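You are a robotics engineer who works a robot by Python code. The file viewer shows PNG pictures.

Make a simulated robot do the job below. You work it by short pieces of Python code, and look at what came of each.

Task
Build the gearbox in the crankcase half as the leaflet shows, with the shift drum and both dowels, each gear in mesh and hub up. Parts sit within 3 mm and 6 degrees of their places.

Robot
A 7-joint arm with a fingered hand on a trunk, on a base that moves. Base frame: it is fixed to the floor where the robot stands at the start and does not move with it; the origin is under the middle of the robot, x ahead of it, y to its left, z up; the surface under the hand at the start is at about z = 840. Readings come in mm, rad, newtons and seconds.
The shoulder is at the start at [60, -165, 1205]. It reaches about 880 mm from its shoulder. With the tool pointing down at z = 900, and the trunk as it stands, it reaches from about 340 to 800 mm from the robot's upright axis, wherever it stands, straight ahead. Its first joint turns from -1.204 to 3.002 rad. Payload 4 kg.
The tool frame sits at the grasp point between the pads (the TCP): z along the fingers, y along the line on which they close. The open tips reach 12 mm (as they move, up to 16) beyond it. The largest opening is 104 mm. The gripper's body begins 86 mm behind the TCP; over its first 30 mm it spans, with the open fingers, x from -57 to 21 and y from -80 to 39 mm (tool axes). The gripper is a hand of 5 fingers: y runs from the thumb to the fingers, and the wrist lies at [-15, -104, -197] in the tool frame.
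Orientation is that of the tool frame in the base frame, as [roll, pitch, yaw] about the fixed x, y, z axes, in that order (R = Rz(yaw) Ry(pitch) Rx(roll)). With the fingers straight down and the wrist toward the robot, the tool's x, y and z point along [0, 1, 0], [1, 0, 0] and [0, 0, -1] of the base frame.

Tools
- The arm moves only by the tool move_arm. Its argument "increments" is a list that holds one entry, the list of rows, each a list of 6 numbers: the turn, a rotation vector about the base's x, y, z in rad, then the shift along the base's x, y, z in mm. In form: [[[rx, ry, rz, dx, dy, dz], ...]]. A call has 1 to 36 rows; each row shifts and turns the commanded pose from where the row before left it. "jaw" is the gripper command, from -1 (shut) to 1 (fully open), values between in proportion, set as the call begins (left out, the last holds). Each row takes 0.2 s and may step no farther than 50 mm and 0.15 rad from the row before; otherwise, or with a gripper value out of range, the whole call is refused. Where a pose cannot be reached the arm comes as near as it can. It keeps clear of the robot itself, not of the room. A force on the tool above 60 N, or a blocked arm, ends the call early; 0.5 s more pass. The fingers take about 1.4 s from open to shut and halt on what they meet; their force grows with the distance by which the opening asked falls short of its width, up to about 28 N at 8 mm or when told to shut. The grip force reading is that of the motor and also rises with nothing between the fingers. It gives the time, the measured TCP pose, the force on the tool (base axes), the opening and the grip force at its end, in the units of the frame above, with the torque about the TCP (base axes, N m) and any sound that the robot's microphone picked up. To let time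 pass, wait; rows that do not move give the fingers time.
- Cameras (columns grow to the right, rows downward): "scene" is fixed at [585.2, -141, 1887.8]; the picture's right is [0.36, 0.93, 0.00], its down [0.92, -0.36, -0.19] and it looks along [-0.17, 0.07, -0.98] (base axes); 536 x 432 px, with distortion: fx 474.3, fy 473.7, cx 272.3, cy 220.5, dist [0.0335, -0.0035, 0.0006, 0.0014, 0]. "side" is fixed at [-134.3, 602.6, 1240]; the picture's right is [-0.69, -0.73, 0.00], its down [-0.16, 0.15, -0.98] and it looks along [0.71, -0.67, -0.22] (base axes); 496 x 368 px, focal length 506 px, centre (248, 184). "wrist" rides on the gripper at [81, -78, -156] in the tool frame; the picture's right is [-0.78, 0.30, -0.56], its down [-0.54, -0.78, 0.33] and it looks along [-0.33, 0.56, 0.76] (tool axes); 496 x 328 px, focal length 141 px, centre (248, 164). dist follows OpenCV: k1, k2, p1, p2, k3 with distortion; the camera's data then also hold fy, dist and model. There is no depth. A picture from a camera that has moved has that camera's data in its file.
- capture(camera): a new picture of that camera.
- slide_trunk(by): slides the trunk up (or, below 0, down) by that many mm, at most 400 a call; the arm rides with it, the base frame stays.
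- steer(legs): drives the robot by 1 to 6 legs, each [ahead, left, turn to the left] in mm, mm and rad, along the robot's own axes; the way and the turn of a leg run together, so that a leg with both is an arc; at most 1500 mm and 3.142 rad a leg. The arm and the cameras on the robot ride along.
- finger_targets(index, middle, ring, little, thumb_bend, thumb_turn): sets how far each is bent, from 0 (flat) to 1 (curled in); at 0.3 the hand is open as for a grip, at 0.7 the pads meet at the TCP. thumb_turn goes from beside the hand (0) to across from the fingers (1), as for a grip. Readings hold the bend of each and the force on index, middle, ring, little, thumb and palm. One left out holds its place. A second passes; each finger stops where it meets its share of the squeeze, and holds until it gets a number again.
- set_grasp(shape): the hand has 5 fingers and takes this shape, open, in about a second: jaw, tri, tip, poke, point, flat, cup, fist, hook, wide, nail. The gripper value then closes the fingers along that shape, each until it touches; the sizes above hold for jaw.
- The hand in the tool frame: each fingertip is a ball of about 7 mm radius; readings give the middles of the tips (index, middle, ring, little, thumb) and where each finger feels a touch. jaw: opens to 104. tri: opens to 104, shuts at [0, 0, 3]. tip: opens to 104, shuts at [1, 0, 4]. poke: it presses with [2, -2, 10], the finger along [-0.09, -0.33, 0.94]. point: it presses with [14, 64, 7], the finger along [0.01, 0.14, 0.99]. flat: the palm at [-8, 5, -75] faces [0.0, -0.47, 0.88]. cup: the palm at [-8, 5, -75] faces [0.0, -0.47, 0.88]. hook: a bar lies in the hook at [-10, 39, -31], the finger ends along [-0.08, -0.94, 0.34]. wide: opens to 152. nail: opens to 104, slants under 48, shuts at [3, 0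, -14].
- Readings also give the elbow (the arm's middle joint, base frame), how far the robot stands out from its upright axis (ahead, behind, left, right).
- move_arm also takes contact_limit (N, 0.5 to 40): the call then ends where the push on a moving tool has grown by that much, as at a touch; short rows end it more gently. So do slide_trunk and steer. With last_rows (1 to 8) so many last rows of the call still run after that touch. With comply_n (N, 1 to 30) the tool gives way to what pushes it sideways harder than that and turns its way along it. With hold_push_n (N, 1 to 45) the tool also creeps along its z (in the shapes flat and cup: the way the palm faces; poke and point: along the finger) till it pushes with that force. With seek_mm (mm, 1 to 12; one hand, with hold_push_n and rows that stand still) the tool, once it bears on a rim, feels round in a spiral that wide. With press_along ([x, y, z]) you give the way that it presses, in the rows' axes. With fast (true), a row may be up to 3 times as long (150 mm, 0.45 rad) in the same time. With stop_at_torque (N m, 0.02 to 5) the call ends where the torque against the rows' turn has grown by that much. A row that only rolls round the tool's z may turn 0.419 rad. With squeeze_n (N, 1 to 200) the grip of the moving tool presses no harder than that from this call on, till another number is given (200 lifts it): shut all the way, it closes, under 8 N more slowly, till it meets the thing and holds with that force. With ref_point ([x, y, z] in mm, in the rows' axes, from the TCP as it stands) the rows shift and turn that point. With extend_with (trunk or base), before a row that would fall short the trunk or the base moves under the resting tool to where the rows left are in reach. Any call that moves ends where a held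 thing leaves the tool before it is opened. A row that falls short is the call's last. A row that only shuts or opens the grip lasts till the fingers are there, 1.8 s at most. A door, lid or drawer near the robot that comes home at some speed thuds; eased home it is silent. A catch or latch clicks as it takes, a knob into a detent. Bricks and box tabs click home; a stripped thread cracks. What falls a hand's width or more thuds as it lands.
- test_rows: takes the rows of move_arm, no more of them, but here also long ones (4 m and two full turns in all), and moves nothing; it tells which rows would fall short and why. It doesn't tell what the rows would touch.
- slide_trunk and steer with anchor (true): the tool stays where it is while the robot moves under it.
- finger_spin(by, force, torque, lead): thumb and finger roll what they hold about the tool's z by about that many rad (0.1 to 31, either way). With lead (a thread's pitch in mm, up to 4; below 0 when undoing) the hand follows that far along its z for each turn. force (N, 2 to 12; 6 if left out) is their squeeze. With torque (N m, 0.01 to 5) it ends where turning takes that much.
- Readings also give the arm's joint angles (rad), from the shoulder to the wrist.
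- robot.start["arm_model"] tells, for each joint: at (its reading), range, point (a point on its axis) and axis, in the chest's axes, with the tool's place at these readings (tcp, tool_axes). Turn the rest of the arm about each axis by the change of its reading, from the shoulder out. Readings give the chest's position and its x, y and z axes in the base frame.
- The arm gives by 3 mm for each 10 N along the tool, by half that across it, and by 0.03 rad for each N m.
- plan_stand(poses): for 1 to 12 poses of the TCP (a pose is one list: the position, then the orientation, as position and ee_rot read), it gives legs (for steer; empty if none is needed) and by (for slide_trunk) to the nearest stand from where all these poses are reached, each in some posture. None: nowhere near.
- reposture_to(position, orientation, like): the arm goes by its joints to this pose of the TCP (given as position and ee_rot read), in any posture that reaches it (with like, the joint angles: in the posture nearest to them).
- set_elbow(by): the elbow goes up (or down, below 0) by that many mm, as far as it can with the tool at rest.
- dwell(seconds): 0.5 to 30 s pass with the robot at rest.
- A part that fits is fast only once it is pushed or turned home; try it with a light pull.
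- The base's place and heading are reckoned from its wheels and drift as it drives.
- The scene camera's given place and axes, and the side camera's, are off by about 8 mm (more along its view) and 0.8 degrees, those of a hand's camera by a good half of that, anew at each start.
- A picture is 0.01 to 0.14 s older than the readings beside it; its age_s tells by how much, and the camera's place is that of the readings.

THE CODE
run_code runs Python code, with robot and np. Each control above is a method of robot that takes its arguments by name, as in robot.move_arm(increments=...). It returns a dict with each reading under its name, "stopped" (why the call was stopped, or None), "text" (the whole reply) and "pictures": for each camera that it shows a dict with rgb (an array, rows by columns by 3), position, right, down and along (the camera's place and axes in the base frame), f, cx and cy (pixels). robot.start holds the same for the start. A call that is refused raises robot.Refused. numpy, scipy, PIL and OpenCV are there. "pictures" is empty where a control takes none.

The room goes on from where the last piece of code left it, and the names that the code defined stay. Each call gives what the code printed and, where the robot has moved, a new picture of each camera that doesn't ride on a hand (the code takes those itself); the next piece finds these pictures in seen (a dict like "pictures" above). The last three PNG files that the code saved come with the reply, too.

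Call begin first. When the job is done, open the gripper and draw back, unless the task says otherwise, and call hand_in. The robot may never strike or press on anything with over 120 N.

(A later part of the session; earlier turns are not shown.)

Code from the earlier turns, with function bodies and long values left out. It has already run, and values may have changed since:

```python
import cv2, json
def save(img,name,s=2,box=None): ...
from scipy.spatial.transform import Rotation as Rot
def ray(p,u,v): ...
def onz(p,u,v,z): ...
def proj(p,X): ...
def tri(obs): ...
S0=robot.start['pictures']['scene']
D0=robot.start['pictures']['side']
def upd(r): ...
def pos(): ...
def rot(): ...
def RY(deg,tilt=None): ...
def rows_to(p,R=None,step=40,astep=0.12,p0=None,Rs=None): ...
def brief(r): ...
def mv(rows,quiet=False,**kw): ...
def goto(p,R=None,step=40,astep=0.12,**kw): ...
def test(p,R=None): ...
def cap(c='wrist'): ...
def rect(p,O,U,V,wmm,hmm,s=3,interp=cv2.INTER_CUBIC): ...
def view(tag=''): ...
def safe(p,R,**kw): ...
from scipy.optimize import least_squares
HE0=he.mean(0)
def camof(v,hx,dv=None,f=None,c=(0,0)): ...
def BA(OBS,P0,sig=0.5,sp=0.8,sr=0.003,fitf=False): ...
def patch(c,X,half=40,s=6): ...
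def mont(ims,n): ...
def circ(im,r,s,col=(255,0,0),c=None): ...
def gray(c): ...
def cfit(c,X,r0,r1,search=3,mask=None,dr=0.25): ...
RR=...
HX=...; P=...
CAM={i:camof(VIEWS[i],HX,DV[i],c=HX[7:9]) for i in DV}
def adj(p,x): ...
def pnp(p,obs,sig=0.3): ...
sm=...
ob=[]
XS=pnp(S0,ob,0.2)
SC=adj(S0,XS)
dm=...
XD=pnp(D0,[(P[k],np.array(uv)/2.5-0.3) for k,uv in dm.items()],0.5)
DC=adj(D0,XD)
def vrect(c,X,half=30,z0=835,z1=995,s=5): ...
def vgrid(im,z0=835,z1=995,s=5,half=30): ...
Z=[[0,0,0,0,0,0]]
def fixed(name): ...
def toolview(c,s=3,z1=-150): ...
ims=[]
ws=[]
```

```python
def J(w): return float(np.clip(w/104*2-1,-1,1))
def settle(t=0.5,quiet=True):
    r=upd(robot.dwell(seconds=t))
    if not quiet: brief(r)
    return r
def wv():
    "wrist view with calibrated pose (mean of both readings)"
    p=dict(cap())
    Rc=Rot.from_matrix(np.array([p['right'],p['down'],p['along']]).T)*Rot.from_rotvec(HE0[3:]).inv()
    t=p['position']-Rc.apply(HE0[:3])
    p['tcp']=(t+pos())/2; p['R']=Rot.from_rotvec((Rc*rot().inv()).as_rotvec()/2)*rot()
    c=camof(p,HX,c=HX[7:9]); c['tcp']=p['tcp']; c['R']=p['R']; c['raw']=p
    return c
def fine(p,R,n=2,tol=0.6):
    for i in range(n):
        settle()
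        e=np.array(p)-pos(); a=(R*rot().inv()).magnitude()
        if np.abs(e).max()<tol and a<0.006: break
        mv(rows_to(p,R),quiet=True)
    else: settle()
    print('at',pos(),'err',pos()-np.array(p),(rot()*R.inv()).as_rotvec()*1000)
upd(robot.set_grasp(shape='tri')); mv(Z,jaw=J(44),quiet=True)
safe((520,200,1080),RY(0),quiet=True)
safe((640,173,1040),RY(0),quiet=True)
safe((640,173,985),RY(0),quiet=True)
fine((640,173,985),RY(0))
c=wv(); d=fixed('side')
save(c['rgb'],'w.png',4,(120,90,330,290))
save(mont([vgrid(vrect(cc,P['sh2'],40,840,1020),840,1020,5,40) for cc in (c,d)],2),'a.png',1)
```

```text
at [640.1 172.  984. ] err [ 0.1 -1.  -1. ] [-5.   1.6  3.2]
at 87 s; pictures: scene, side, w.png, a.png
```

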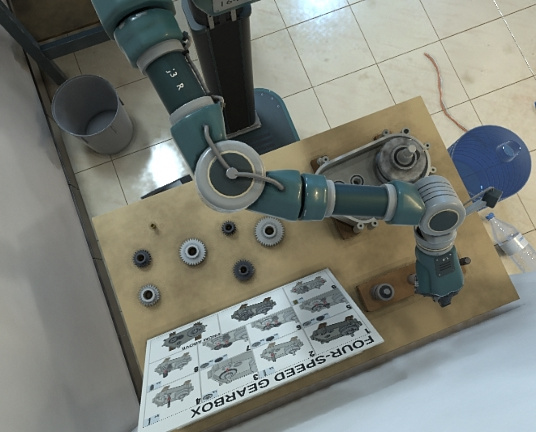

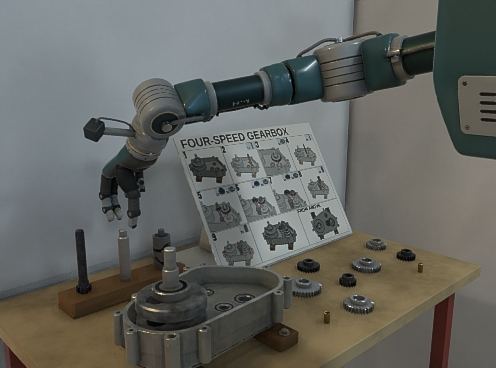

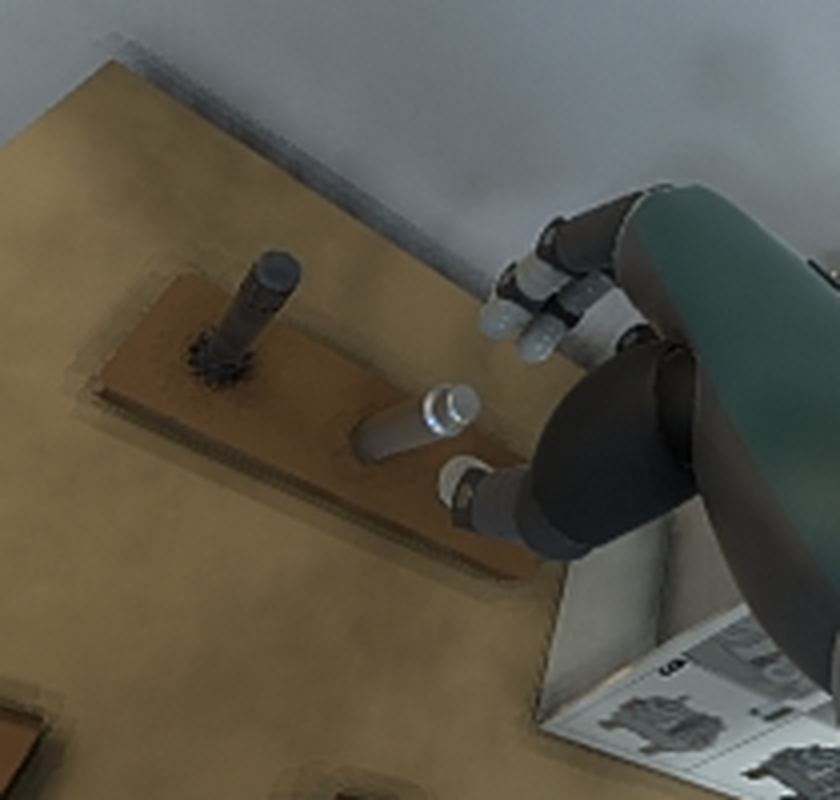

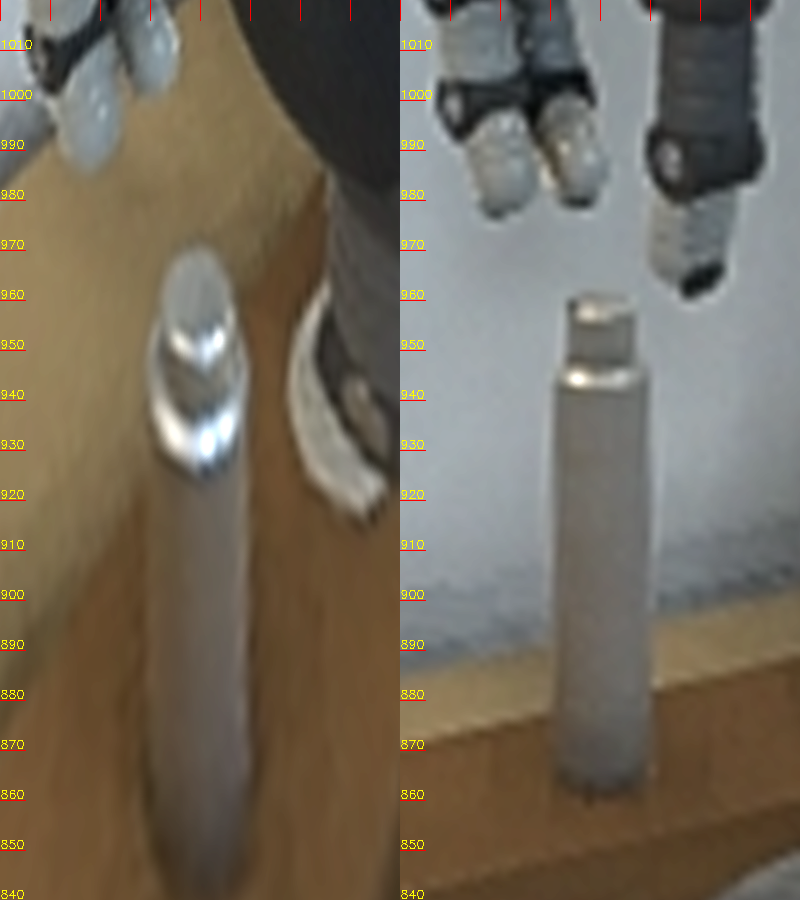

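```python
r=mv(rows_to((640.0,173,932),RY(0),step=12),contact_limit=4)
r=mv(Z*3,jaw=-1,squeeze_n=18)
print(r['fingertips'])
r=settle(quiet=False)
c=wv(); d=fixed('side')
save(mont([vgrid(vrect(cc,P['sh2'],40,840,1020),840,1020,5,40) for cc in (c,d)],2),'a.png',1)
```

```text
time=89.9 position=[639.2, 170.9, 933.4] ee_rot=[-3.141, -0.003, 1.564] ft_force=[0.2, -0.3, 0.7] ft_torque=[-0.01, 0.02, 0.02] grip_width=44.4 gripper_force=0.1 finger forces=[0.0, 0.0, 0.1, 0.0, 0.0, 0.0] 
   > joints allow a turn about the tool's z of: [0.698, -0.873]
time=93.0 position=[639.1, 170.5, 933.2] ee_rot=[-3.141, -0.003, 1.566] ft_force=[-0.3, -0.9, 0.0] ft_torque=[0.02, -0.03, -0.02] grip_width=14.0 gripper_force=12.2 finger forces=[6.2, 5.4, 0.0, 0.0, 10.4, 0.0] 
   > mean force: [0.16, -0.02, 0.11]
   > touch: [[6.3, 9.9, 3.9], [-5.9, 8.8, 4.1], -, -, [0.5, -8.7, 2.5]]
   > joints allow a turn about the tool's z of: [0.698, -0.873]
[[9.3, 14.4, 3.0], [-9.4, 12.9, 4.0], [-25.3, -6.0, -65.1], [-37.3, -7.2, -70.1], [0.0, -14.2, 2.2]]
time=93.5 position=[639.2, 170.6, 933.6] ee_rot=[-3.141, -0.003, 1.566] ft_force=[-0.2, 1.3, 0.4] ft_torque=[0.06, 0.02, 0.01] grip_width=14.2 gripper_force=12.8 finger forces=[5.9, 4.7, 0.0, 0.0, 10.5, 0.0] 
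   > mean force: [0.4, -0.09, 0.18]
   > touch: [[5.8, 10.0, 4.3], [-6.2, 8.3, 3.0], -, -, [1.2, -8.6, 1.6]]
at 93 s; pictures: scene, side, a.png
```

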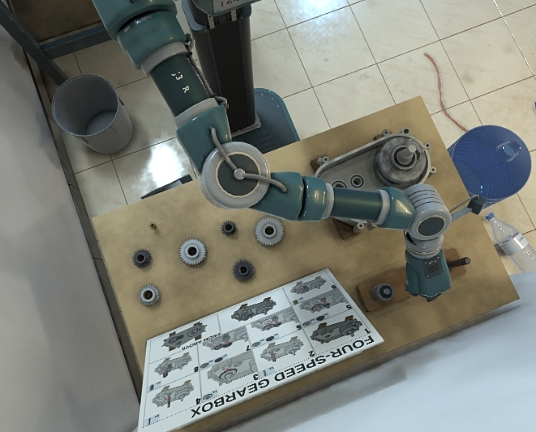

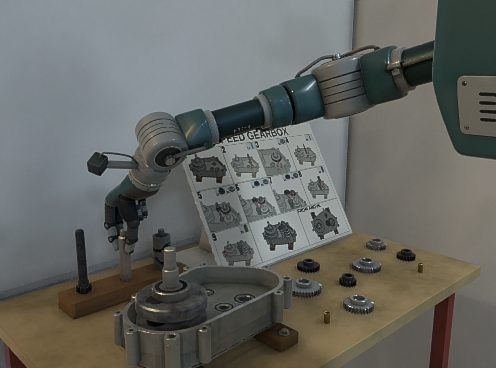

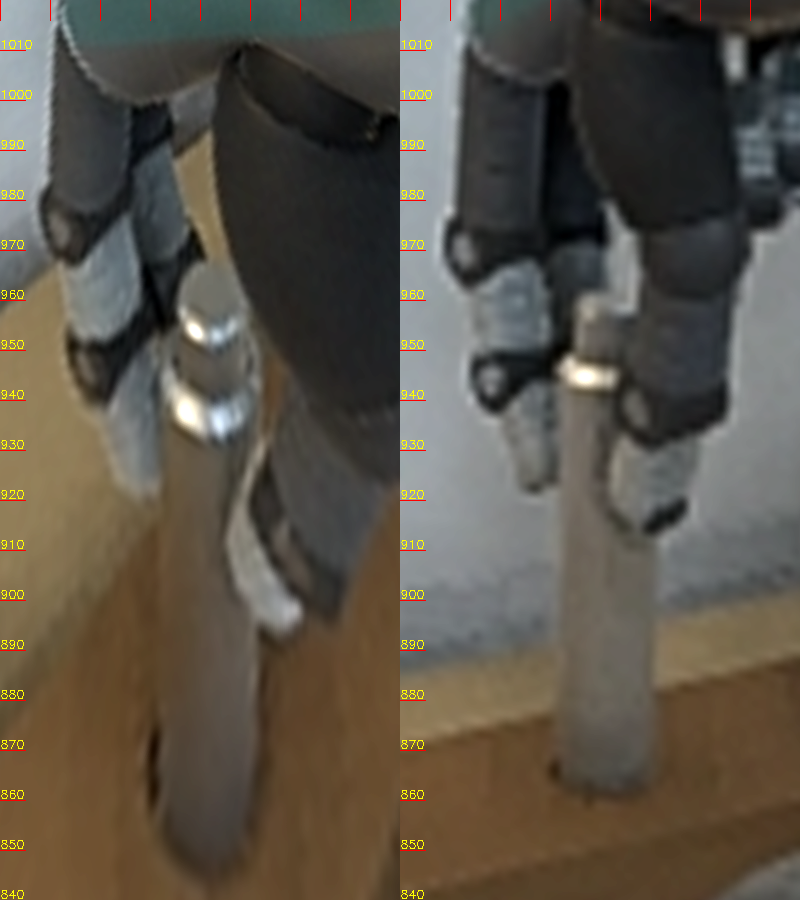

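```python
r=mv([[0,0,0,0,0,5]]*8,contact_limit=8)
r=mv([[0,0,0,0,0,20]]*3)
r=safe((560,150,1033),RY(0))
r=settle(quiet=False)
c=wv(); d=fixed('side'); s=fixed('scene')
X=pos()
save(mont([vgrid(vrect(cc,X,40,900,1080),900,1080,5,40) for cc in (c,d,s)],3),'a.png',1)
```

```text
time=95.6 position=[638.9, 171.9, 971.6] ee_rot=[-3.141, -0.003, 1.564] ft_force=[0.6, 0.4, -2.1] ft_torque=[-0.01, 0.03, 0.01] grip_width=12.4 gripper_force=17.8 finger forces=[8.3, 7.7, 0.0, 0.0, 15.4, 0.1] 
   > touch: [[7.3, 8.8, 3.9], [-5.5, 9.6, 4.0], -, -, [1.0, -8.4, 2.0]]
   > joints allow a turn about the tool's z of: [0.698, -0.873]
time=96.7 position=[638.8, 170.6, 1033.6] ee_rot=[-3.141, -0.003, 1.564] ft_force=[0.0, 0.5, -2.9] ft_torque=[0.0, 0.04, 0.04] grip_width=12.4 gripper_force=18.2 finger forces=[8.4, 7.7, 0.0, 0.1, 15.4, 0.0] 
   > touch: [[7.2, 9.2, 4.1], [-6.4, 9.0, 4.4], -, -, [1.5, -8.9, 1.8]]
   > joints allow a turn about the tool's z of: [0.698, -0.873]
time=97.9 position=[558.6, 149.9, 1033.2] ee_rot=[3.14, 0.001, 1.573] ft_force=[0.2, -0.3, -3.2] ft_torque=[0.01, 0.02, -0.02] grip_width=12.3 gripper_force=18.3 finger forces=[8.7, 7.6, 0.0, 0.1, 15.2, 0.1] 
   > touch: [[6.7, 8.7, 4.0], [-6.3, 8.9, 4.2], -, -, [0.8, -8.3, 2.0]]
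   > joints allow a turn about the tool's z of: [1.396, -1.047]
time=98.4 position=[558.5, 150.0, 1033.6] ee_rot=[3.14, 0.001, 1.574] ft_force=[-0.1, -0.1, -2.8] ft_torque=[0.0, 0.02, 0.03] grip_width=12.3 gripper_force=17.5 finger forces=[8.7, 7.6, 0.0, 0.0, 15.2, 0.1] 
   > mean force: [0.31, -0.31, -2.89]
   > touch: [[6.9, 8.9, 3.5], [-5.8, 8.3, 5.0], -, -, [0.2, -8.0, 1.7]]
at 98 s; pictures: scene, side, a.png
```

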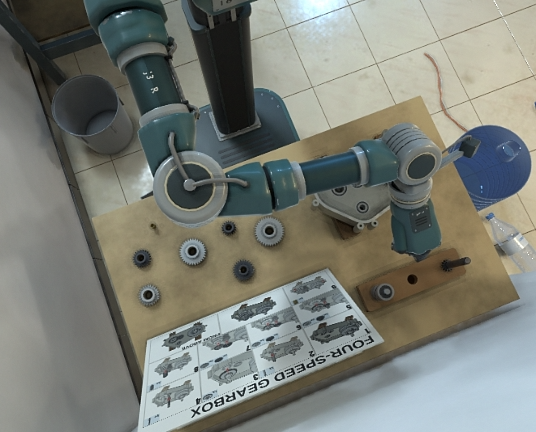

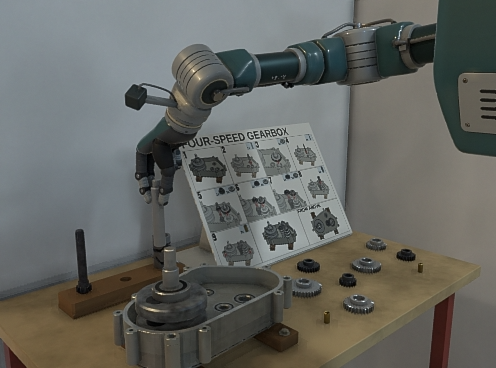

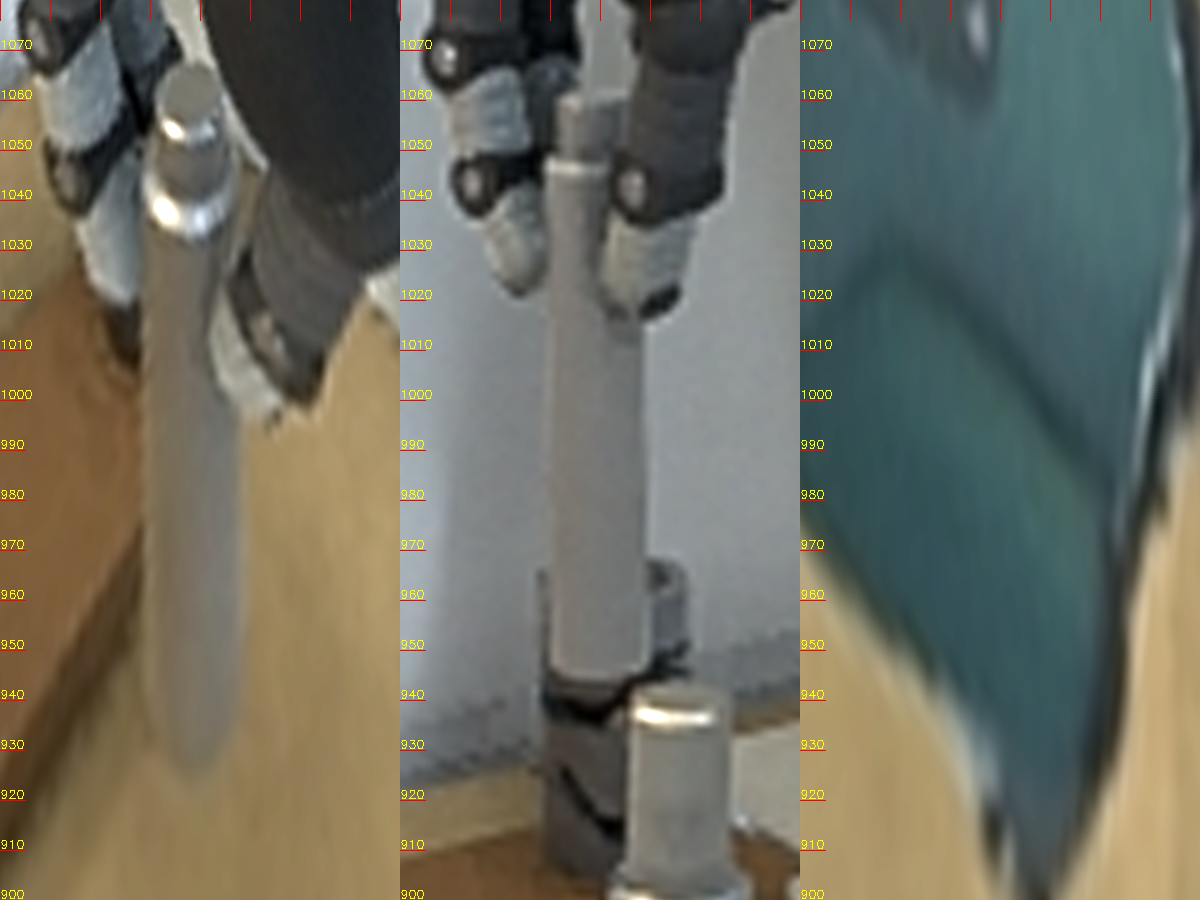

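```python
def localize(c,keys,verbose=True):
    "shift of the picture's pose so that known features fall in place"
    out=[]
    for k in keys:
        uv=proj(c,P[k])
        if not(5<uv[0]<490 and 5<uv[1]<322): continue
        X,s,_=cfit(c,P[k],*RR[k],search=3)
        out.append((X-P[k])[:2])
        if verbose: print('  ',k,(X-P[k])[:2],round(s,3))
    return np.array(out)
r=safe((450,100,1033),RY(-30),quiet=True)
r=safe((401.6,99.5,1033),RY(-70),quiet=True)
r=safe((401.6,99.5,995),RY(-70),quiet=True)
r=settle(quiet=False)
c=wv(); d=fixed('side'); s=fixed('scene')
print(c['tcp']); localize(c,['b2','b3','k2','k0'])
save(mont([vgrid(vrect(cc,P['b1'],40,860,1040),860,1040,5,40) for cc in (c,d,s)],3),'a.png',1)
save(c['rgb'],'w.png',4,(120,90,330,290))
```

```text
time=104.1 position=[402.4, 98.9, 996.9] ee_rot=[3.141, 0.004, 0.351] ft_force=[0.0, 0.0, -3.3] ft_torque=[0.01, 0.0, -0.03] grip_width=11.9 gripper_force=18.3 finger forces=[9.6, 7.3, 0.1, 0.0, 15.4, 0.0] 
   > mean force: [-0.08, -0.46, -2.59]
   > touch: [[6.7, 9.0, 3.9], [-6.2, 7.8, 5.0], -, -, [1.2, -9.3, 3.4]]
[402.2  99.5 995.5]
   b2 [0.7 0.5] 0.646
   b3 [0.7 0.5] 0.673
   k2 [0.7 0.4] 0.251
   k0 [0.6 0.5] 0.234
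at 104 s; pictures: scene, side, a.png, w.png
```

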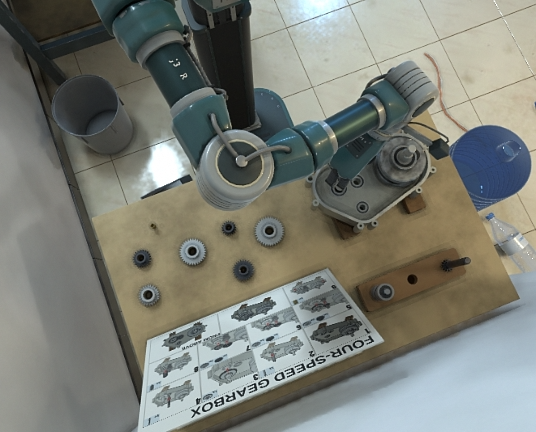

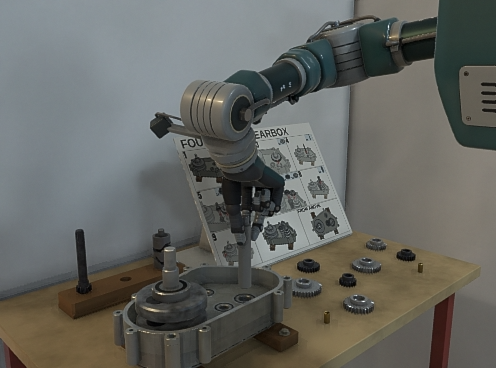

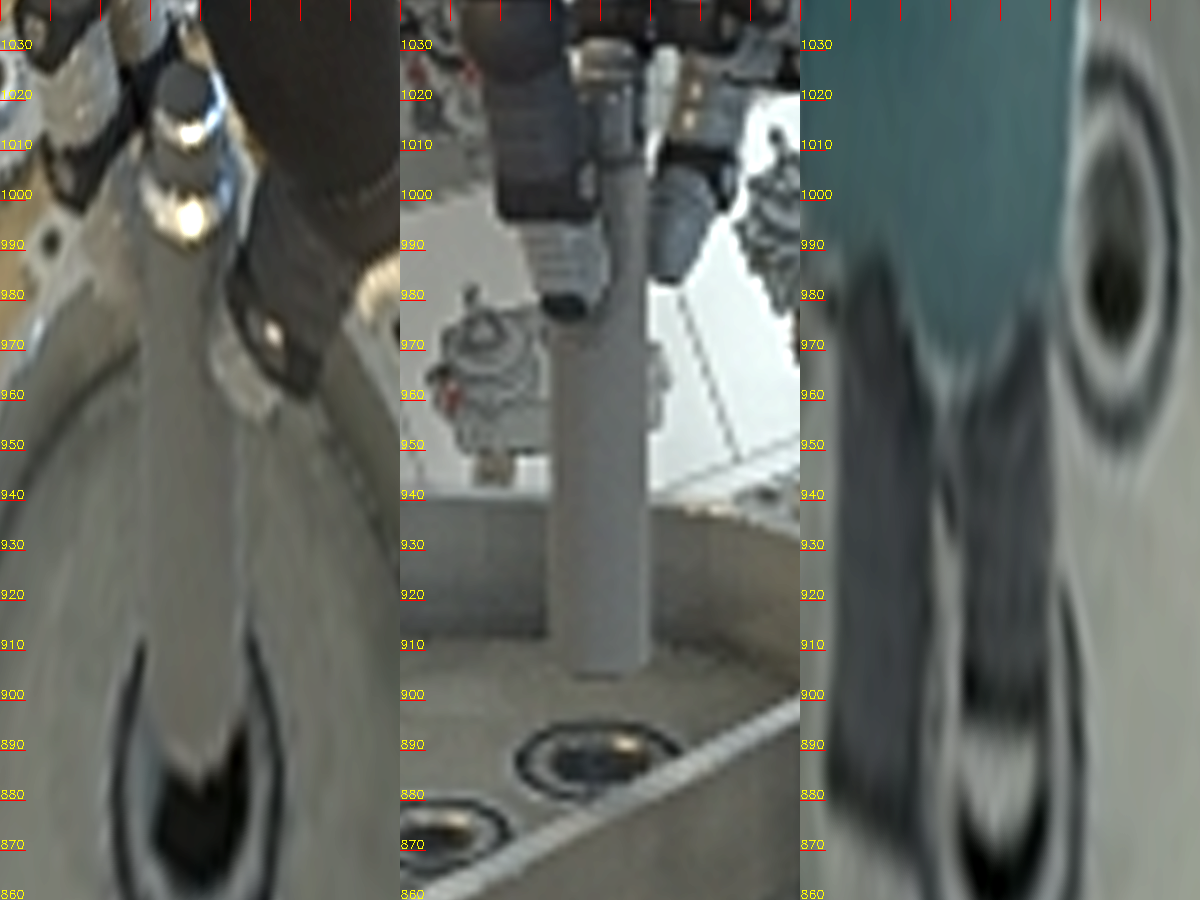

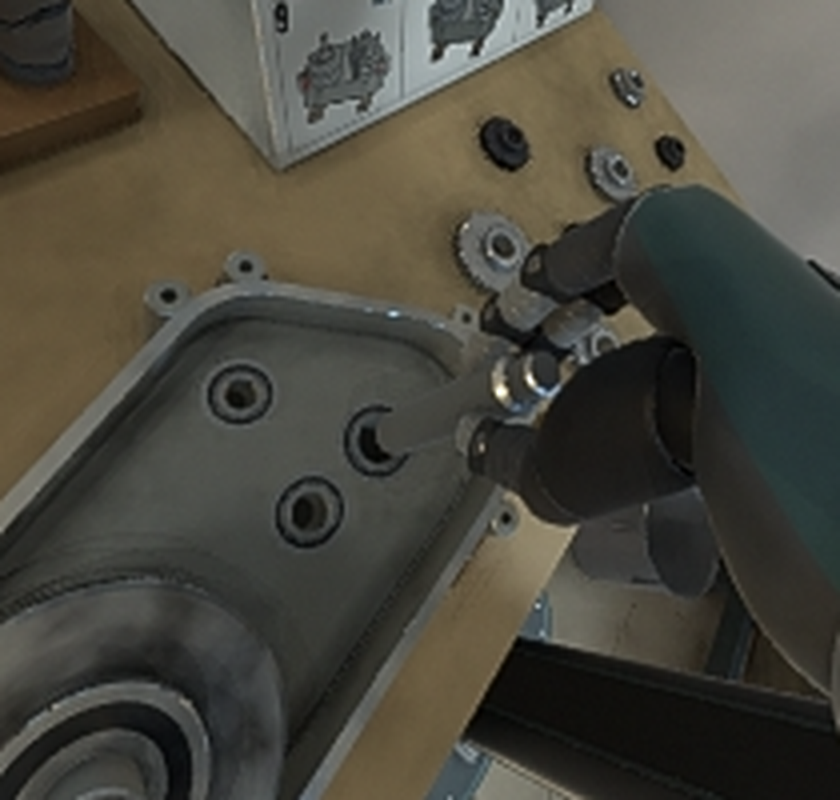

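```python
r=mv([[0,0,0,-0.3,0,-5]]+[[0,0,0,0,0,-5]]*2+[[0,0,0,0,0,-2]]*16,contact_limit=6)
r=settle(quiet=False)
c=wv(); d=fixed('side'); s=fixed('scene')
print(c['tcp']); localize(c,['b2','b3','k2','k0'])
save(mont([vgrid(vrect(cc,P['b1'],40,860,1040),860,1040,5,40) for cc in (c,d)],2),'a.png',1)
```

```text
time=108.1 position=[401.7, 98.7, 956.4] ee_rot=[-3.14, 0.005, 0.351] ft_force=[-0.9, 2.0, -5.1] ft_torque=[0.08, 0.07, 0.04] grip_width=11.6 gripper_force=18.6 finger forces=[9.4, 7.3, 0.0, 0.1, 16.4, 0.0] STOP:stopped in row 17: the force on the tool changed by as much as was asked; the commanded pose now lies on the row's line, as far along as the tool got
   > touch: [[6.8, 8.8, 4.1], [-4.5, 8.0, 3.3], -, -, [0.8, -8.9, 3.0]]
   > joints allow a turn about the tool's z of: [4.189, -2.967]
   > stopped in row 17: the force on the tool changed by as much as was asked; the commanded pose now lies on the row's line, as far along as the tool got
time=108.6 position=[401.9, 98.7, 956.5] ee_rot=[-3.14, 0.005, 0.353] ft_force=[0.3, 2.5, -5.0] ft_torque=[0.01, 0.05, 0.0] grip_width=11.6 gripper_force=18.0 finger forces=[9.4, 7.1, 0.1, 0.1, 16.2, 0.0] 
   > mean force: [-1.19, 2.49, -5.89]
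   > touch: [[6.7, 9.1, 3.5], [-4.3, 8.3, 3.8], -, -, [1.2, -9.0, 3.0]]
[401.   98.6 956.1]
   b2 [-0.9  0.5] 0.66
   b3 [-0.9  0.5] 0.751
   k2 [-1.   0.3] 0.287
   k0 [0.5 1.8] 0.039
at 109 s; pictures: scene, side, a.png
```

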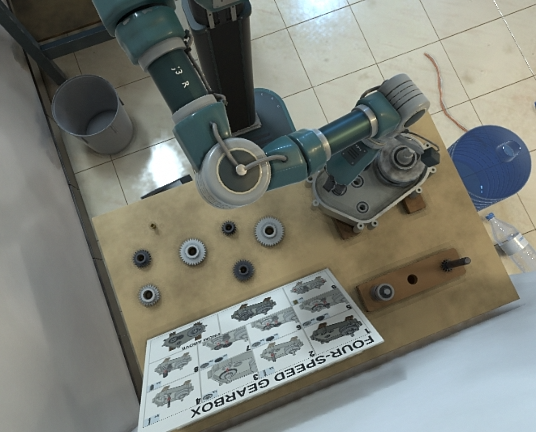

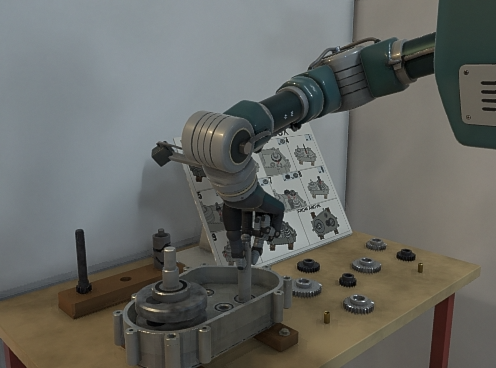

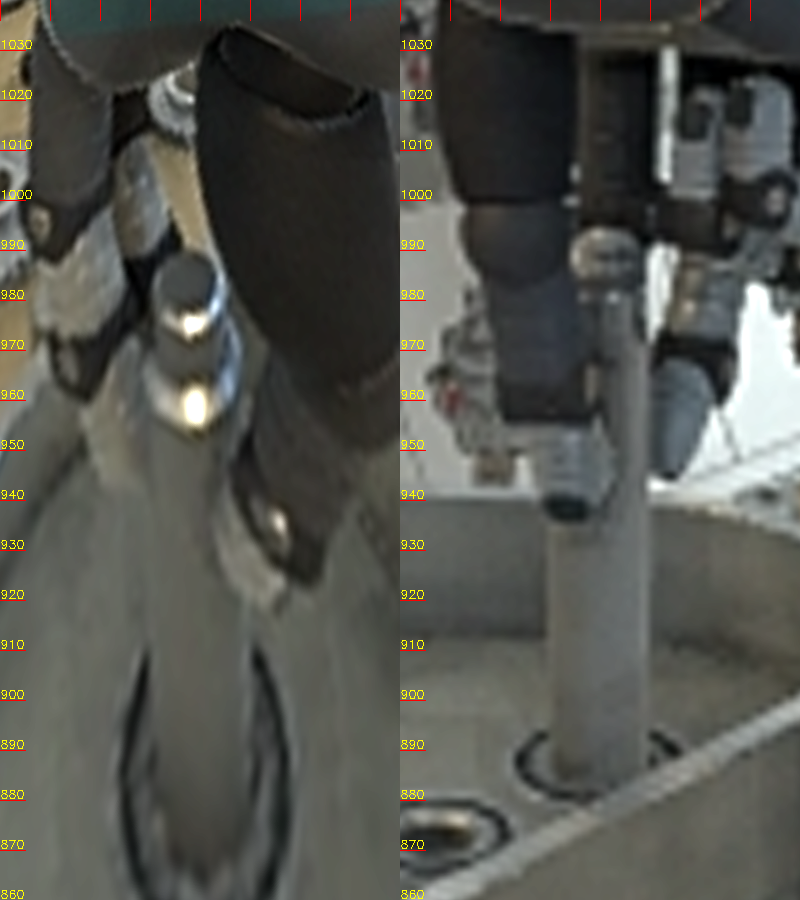

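```python
for i in range(3):
    r=mv([[0,0,0,0,0,-1]]+Z*2,quiet=True); print(r['position'],r['ft_force'],[l for l in r['text'].split('\n') if 'mean' in l or 'sound' in l or 'heard' in l])
    if r['ft_force'][2]>5: break
print(r['text'])
```

```text
[401.9, 98.7, 956.5] [-1.3, 2.1, -5.2] ['mean force: [-1.47, 2.46, -5.96]']
[401.8, 98.8, 956.2] [-0.6, 1.7, -3.1] ['mean force: [-0.89, 1.48, -2.42]']
[401.3, 98.4, 955.4] [0.0, 1.9, -0.8] ['mean force: [-0.7, 2.13, -0.39]']
time: 110.8
position: [401.3, 98.4, 955.4]
ee_rot: [-3.14, 0.004, 0.353]
ft_force: [0.0, 1.9, -0.8]
mean force: [-0.7, 2.13, -0.39]
ft_torque: [0.06, 0.01, 0.04]
grip_width: 12.0
gripper_force: 17.9
shape: tri
bend: [0.66, 0.67, 1.0, 1.0, 0.65, 1.0]
finger forces: [13.3, 9.2, 0.1, 0.1, 17.8, 0.0]
fingertips: [[8.1, 13.9, 4.2], [-8.3, 11.7, 2.7], [-26.3, -5.2, -65.6], [-37.5, -6.5, -71.5], [0.8, -14.3, 2.9]]
touch: [[6.0, 8.6, 3.9], [-4.7, 8.4, 5.3], -, -, [2.0, -9.5, 2.6]]
joint angles: [1.299, -0.072, -1.798, 1.614, -1.976, 2.018, -0.199]
elbow: [386.2, -118.2, 1216.7]
joints allow a turn about the tool's z of: [4.189, -2.967]
trunk travel left (down, up): [-809.0, 101.0]
robot x, y, heading: [1.5, -0.4, -0.003]
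stands out: [452.0, 240.0, 248.0, 240.0]
chest position: [4.3, -0.4, 1315.4]
chest axes: [[1.0, 0.0, -0.0025], [0.0, 1.0, 0.0], [0.0025, 0.0, 1.0]]
at 111 s; pictures: scene, side
```

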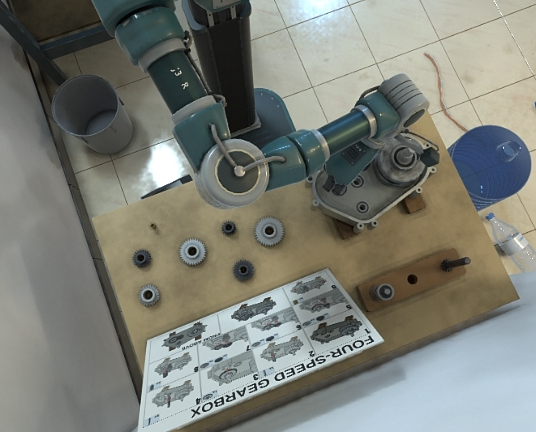

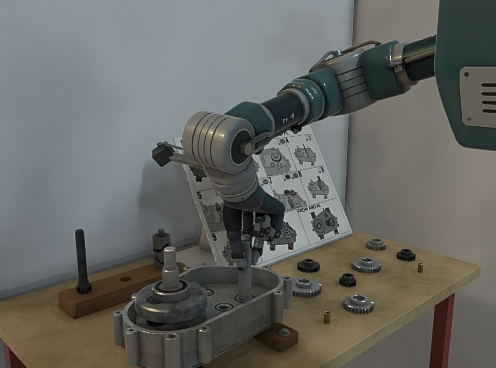

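```python
def mf(r):
    for l in r['text'].split('\n'):
        if l.startswith('mean force'): return np.array(json.loads(l.split(':')[1]))
    return np.array(r['ft_force'])
def extra(r):
    return [l for l in r['text'].split('\n') if not any(l.startswith(k) for k in ['time','position','ee_rot','ft_','grip','shape','bend','finger forces','fingertips','joint','elbow','trunk travel','robot x','stands out','chest','touch','mean force'])]
def step(d,n=2,rv=(0,0,0),**kw):
    r=mv([list(map(float,np.r_[rv,d]))]+Z*n,quiet=True,**kw); print(r['position'],mf(r),r['grip_width'],extra(r)); return r
for i in range(6):
    r=step([0,0,-1])
    if mf(r)[2]>7: break
r=step([0,0,2])
r=mv(Z*3,jaw=J(44))
r=mv([[0,0,0,0,0,15]]*5,contact_limit=5)
settle()
c=wv(); d=fixed('side')
print(c['tcp']); localize(c,['b2','b3','k2'])
save(mont([vgrid(vrect(cc,P['b1'],40,860,1040),860,1040,5,40) for cc in (c,d)],2),'a.png',1)
```

```text
[401.4, 98.8, 953.7] [-1.   1.5  0.2] 12.0 []
[400.3, 98.4, 952.1] [-1.1  0.5  0.9] 12.0 []
[400.5, 98.6, 951.9] [-0.8  0.6  3.1] 12.1 []
[400.3, 98.4, 951.7] [-1.2  1.1  5.3] 12.1 []
[401.1, 98.3, 953.2] [-1.3  1.4  7.2] 12.2 []
[401.3, 98.2, 953.6] [-1.2  1.7  2.5] 11.5 []
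time=118.0 position=[402.4, 97.8, 953.7] ee_rot=[3.141, 0.004, 0.351] ft_force=[-0.4, -0.4, -0.1] ft_torque=[0.01, -0.03, -0.01] grip_width=44.4 gripper_force=0.1 finger forces=[0.1, 0.1, 0.0, 0.1, 0.0, 0.1] 
   > mean force: [-0.2, 0.34, -0.09]
   > joints allow a turn about the tool's z of: [4.189, -2.967]
time=121.5 position=[402.9, 98.9, 1027.0] ee_rot=[3.141, 0.004, 0.351] ft_force=[0.3, 0.5, 0.7] ft_torque=[-0.01, 0.0, 0.01] grip_width=44.4 gripper_force=0.1 finger forces=[0.0, 0.0, 0.0, 0.0, 0.0, 0.0] 
   > joints allow a turn about the tool's z of: [3.491, -2.618]
[ 402.5   98.6 1026.7]
   b2 [-0.8  0.4] 0.595
   b3 [-0.9  0.3] 0.594
   k2 [-0.9  0.1] 0.218
at 122 s; pictures: scene, side, a.png
```

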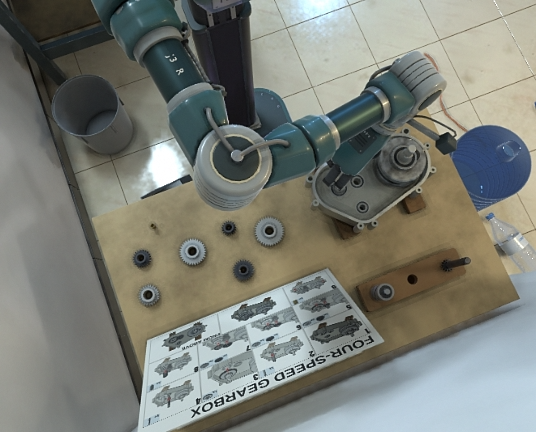

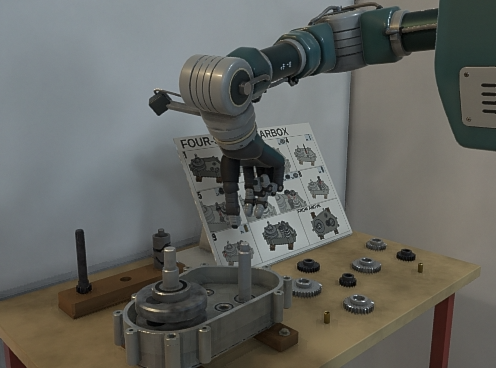

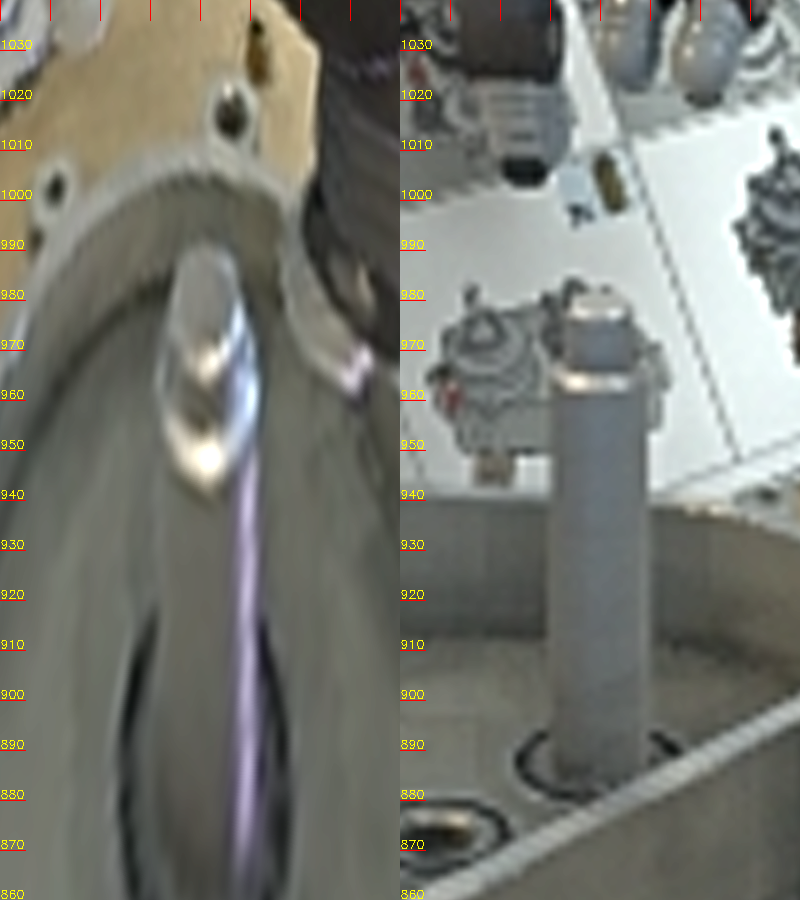

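```python
def plan(c,X,half,s,gain=1.5,grid=20):
    im=patch(c,X,half,s); im=np.clip(im*gain,0,255).astype(np.uint8)
    for g in np.arange(np.ceil((X[0]-half)/grid)*grid,X[0]+half,grid):
        y=int((X[0]+half-g)*s); cv2.line(im,(0,y),(12,y),(255,0,0),1); cv2.putText(im,str(int(g)),(14,y+4),0,0.4,(255,255,0),1)
    for g in np.arange(np.ceil((X[1]-half)/grid)*grid,X[1]+half,grid):
        x=int((X[1]+half-g)*s); cv2.line(im,(x,0),(x,12),(255,0,0),1); cv2.putText(im,str(int(g)),(x-10,24),0,0.4,(255,255,0),1)
    return im
im=plan(c,[401.6,99.5,917.6],110,4)
for rr in (33,50,60): circ(im,rr,4)
save(im,'a.png',1)
safe((420,0,1030),RY(-40),quiet=True)
mv(Z,jaw=J(88),quiet=True)
safe((428,-74.6,900),RY(-20),quiet=True)
r=settle(quiet=False); print(r['fingertips'])
c=wv(); print(c['tcp']); localize(c,['g2','g1','g4','dh1','k1'])
save(c['rgb'],'w.png',4,(120,90,330,290))
```

```text
time=127.5 position=[428.4, -78.0, 902.3] ee_rot=[-3.136, 0.001, 1.22] ft_force=[-1.0, 0.4, -0.2] ft_torque=[0.04, 0.01, -0.01] grip_width=88.2 gripper_force=0.1 finger forces=[0.0, 0.1, 0.1, 0.0, 0.1, 0.1] 
   > mean force: [-0.01, 0.22, -0.35]
[[7.8, 51.3, 3.6], [-8.4, 51.1, 4.6], [-24.4, -6.7, -55.4], [-35.9, -8.3, -62.1], [0.1, -52.6, 2.8]]
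[428.  -77.7 902. ]
   g2 [ 0.1 -0.9] 0.43
   g1 [-0.1 -0.7] 0.636
   g4 [ 0.2 -0.6] 0.188
   dh1 [ 0.5 -1.3] 0.343
   k1 [ 0.1 -0.5] 0.307
at 127 s; pictures: scene, side, a.png, w.png
```

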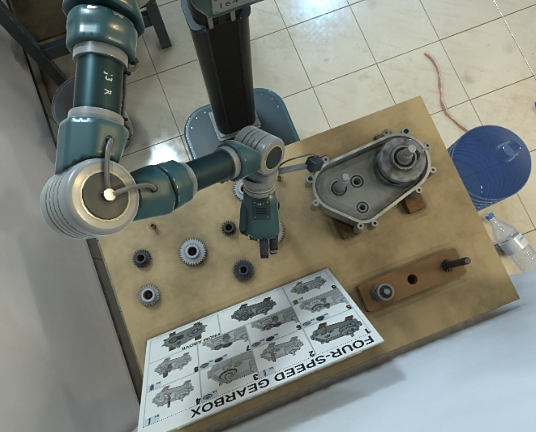

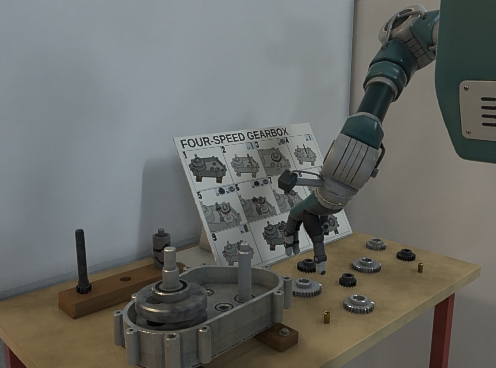

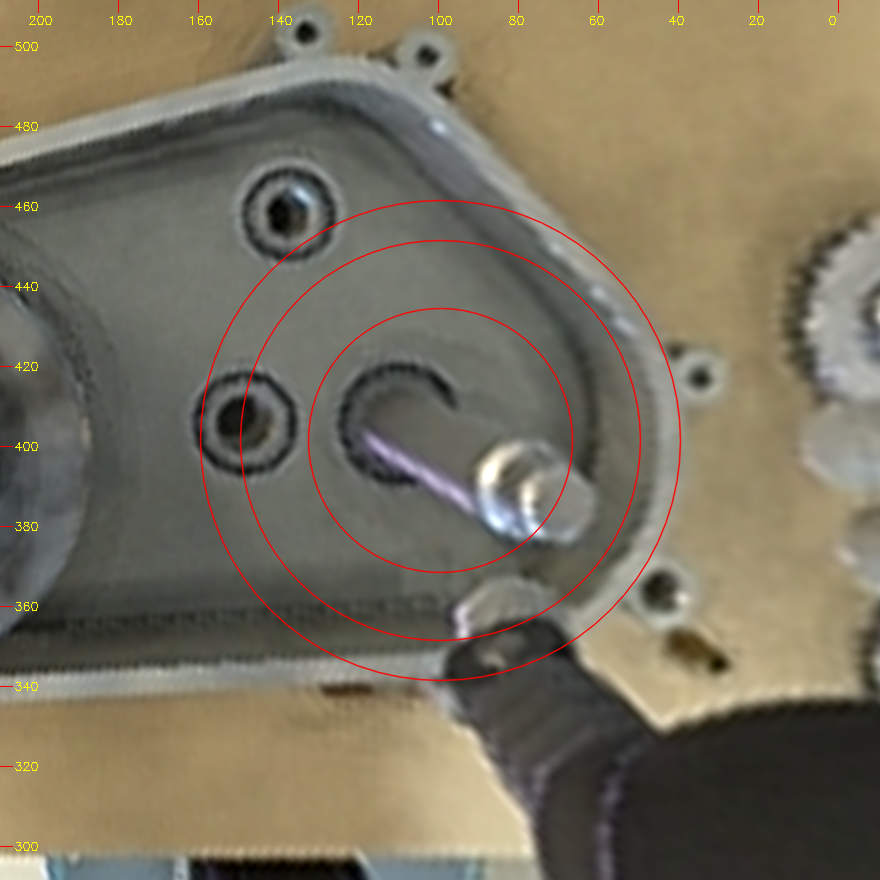

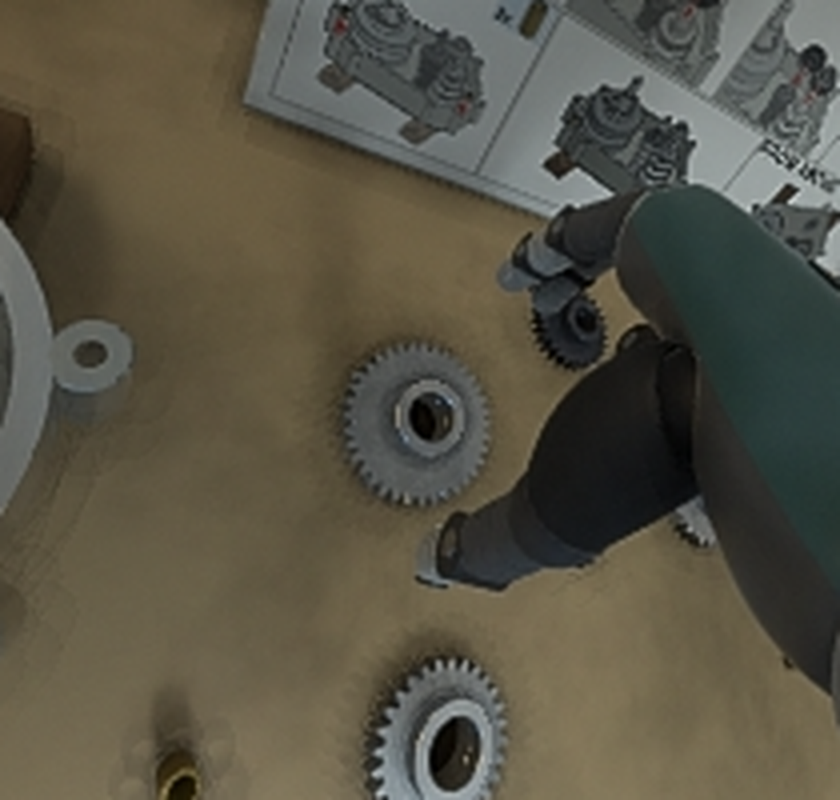

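```python
CMD={'p':None,'R':None}
def sync():
    settle(); CMD['p']=pos(); CMD['R']=rot()
def mv(rows,quiet=False,**kw):
    r=None
    for i in range(0,len(rows),36):
        r=upd(robot.move_arm(increments=[rows[i:i+36]],**kw))
        bad=r.get('stopped') or 'out of reach' in r['text'] or any(k in kw for k in('hold_push_n','comply_n','ref_point'))
        if bad:
            CMD['p']=pos(); CMD['R']=rot()
            if r.get('stopped') or 'out of reach' in r['text']: break
        elif CMD['p'] is not None:
            for row in rows[i:i+36]:
                CMD['p']=CMD['p']+np.array(row[3:]); CMD['R']=Rot.from_rotvec(row[:3])*CMD['R']
    if not quiet or r.get('stopped') or 'out of reach' in r['text']:
        print(r['position'],r['ee_rot'],'F',mf(r),'T',r['ft_torque'],'w',r['grip_width'],'ff',r['finger forces'],[e[:110] for e in extra(r)])
    return r
def rows_to(p,R=None,step=40,astep=0.12):
    d=np.array(p,float)-CMD['p']
    rv=np.zeros(3) if R is None else (R*CMD['R'].inv()).as_rotvec()
    n=max(1,int(np.ceil(np.linalg.norm(d)/step)),int(np.ceil(np.linalg.norm(rv)/astep)))
    return [list(map(float,np.r_[rv/n,d/n]))]*n
CMD['p']=np.array([427.9,-76.9,902.0]); CMD['R']=rot()
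goto((428.2,-74.6,862),RY(-20),step=15)
r=mv([[0,0,0,0,0,-1.5]]*12,contact_limit=2.5)
r=settle(quiet=False); print(r['fingertips'])
c=wv(); print(c['tcp']); localize(c,['g2','g1','dh1','k1'])
save(c['rgb'],'w.png',4,(120,90,330,290))
d=fixed('side'); save(vgrid(vrect(d,P['g2'],70,820,920,6),820,920,6,70),'a.png',1)
```

```text
[428.6, -74.6, 860.6] [3.14, 0.002, 1.218] F [-0.4  0.1  0.6] T [0.0, -0.01, -0.04] w 88.2 ff [0.0, 0.1, 0.0, 0.0, 0.0, 0.0] []
[428.3, -74.2, 851.0] [3.138, 0.002, 1.218] F [ 0.2 -0.9  0.8] T [-0.04, -0.06, 0.01] w 88.3 ff [0.0, 0.6, 0.0, 0.1, 0.0, 0.1] ['stopped in row 9: the force on the tool changed by as much as was asked; the commanded pose now lies on the ro']
time=131.3 position=[428.3, -74.0, 850.9] ee_rot=[3.138, 0.002, 1.218] ft_force=[0.7, -0.7, 1.0] ft_torque=[0.01, -0.07, -0.01] grip_width=88.2 gripper_force=0.0 finger forces=[0.0, 0.7, 0.0, 0.0, 0.1, 0.0] 
   > mean force: [0.08, -0.07, 0.37]
   > touch: [-, [-11.6, 53.8, 12.6], -, -, -]
[[7.8, 51.3, 3.6], [-9.3, 51.3, 4.1], [-24.4, -6.7, -55.4], [-35.9, -8.3, -62.1], [-1.7, -51.0, 3.8]]
[428.5 -73.4 851.3]
   g2 [-0.5 -1. ] 0.319
   g1 [-0.4 -0.9] 0.452
   dh1 [-0.4 -1.3] 0.33
   k1 [-0.5 -1. ] 0.362
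at 131 s; pictures: scene, side, w.png, a.png
```

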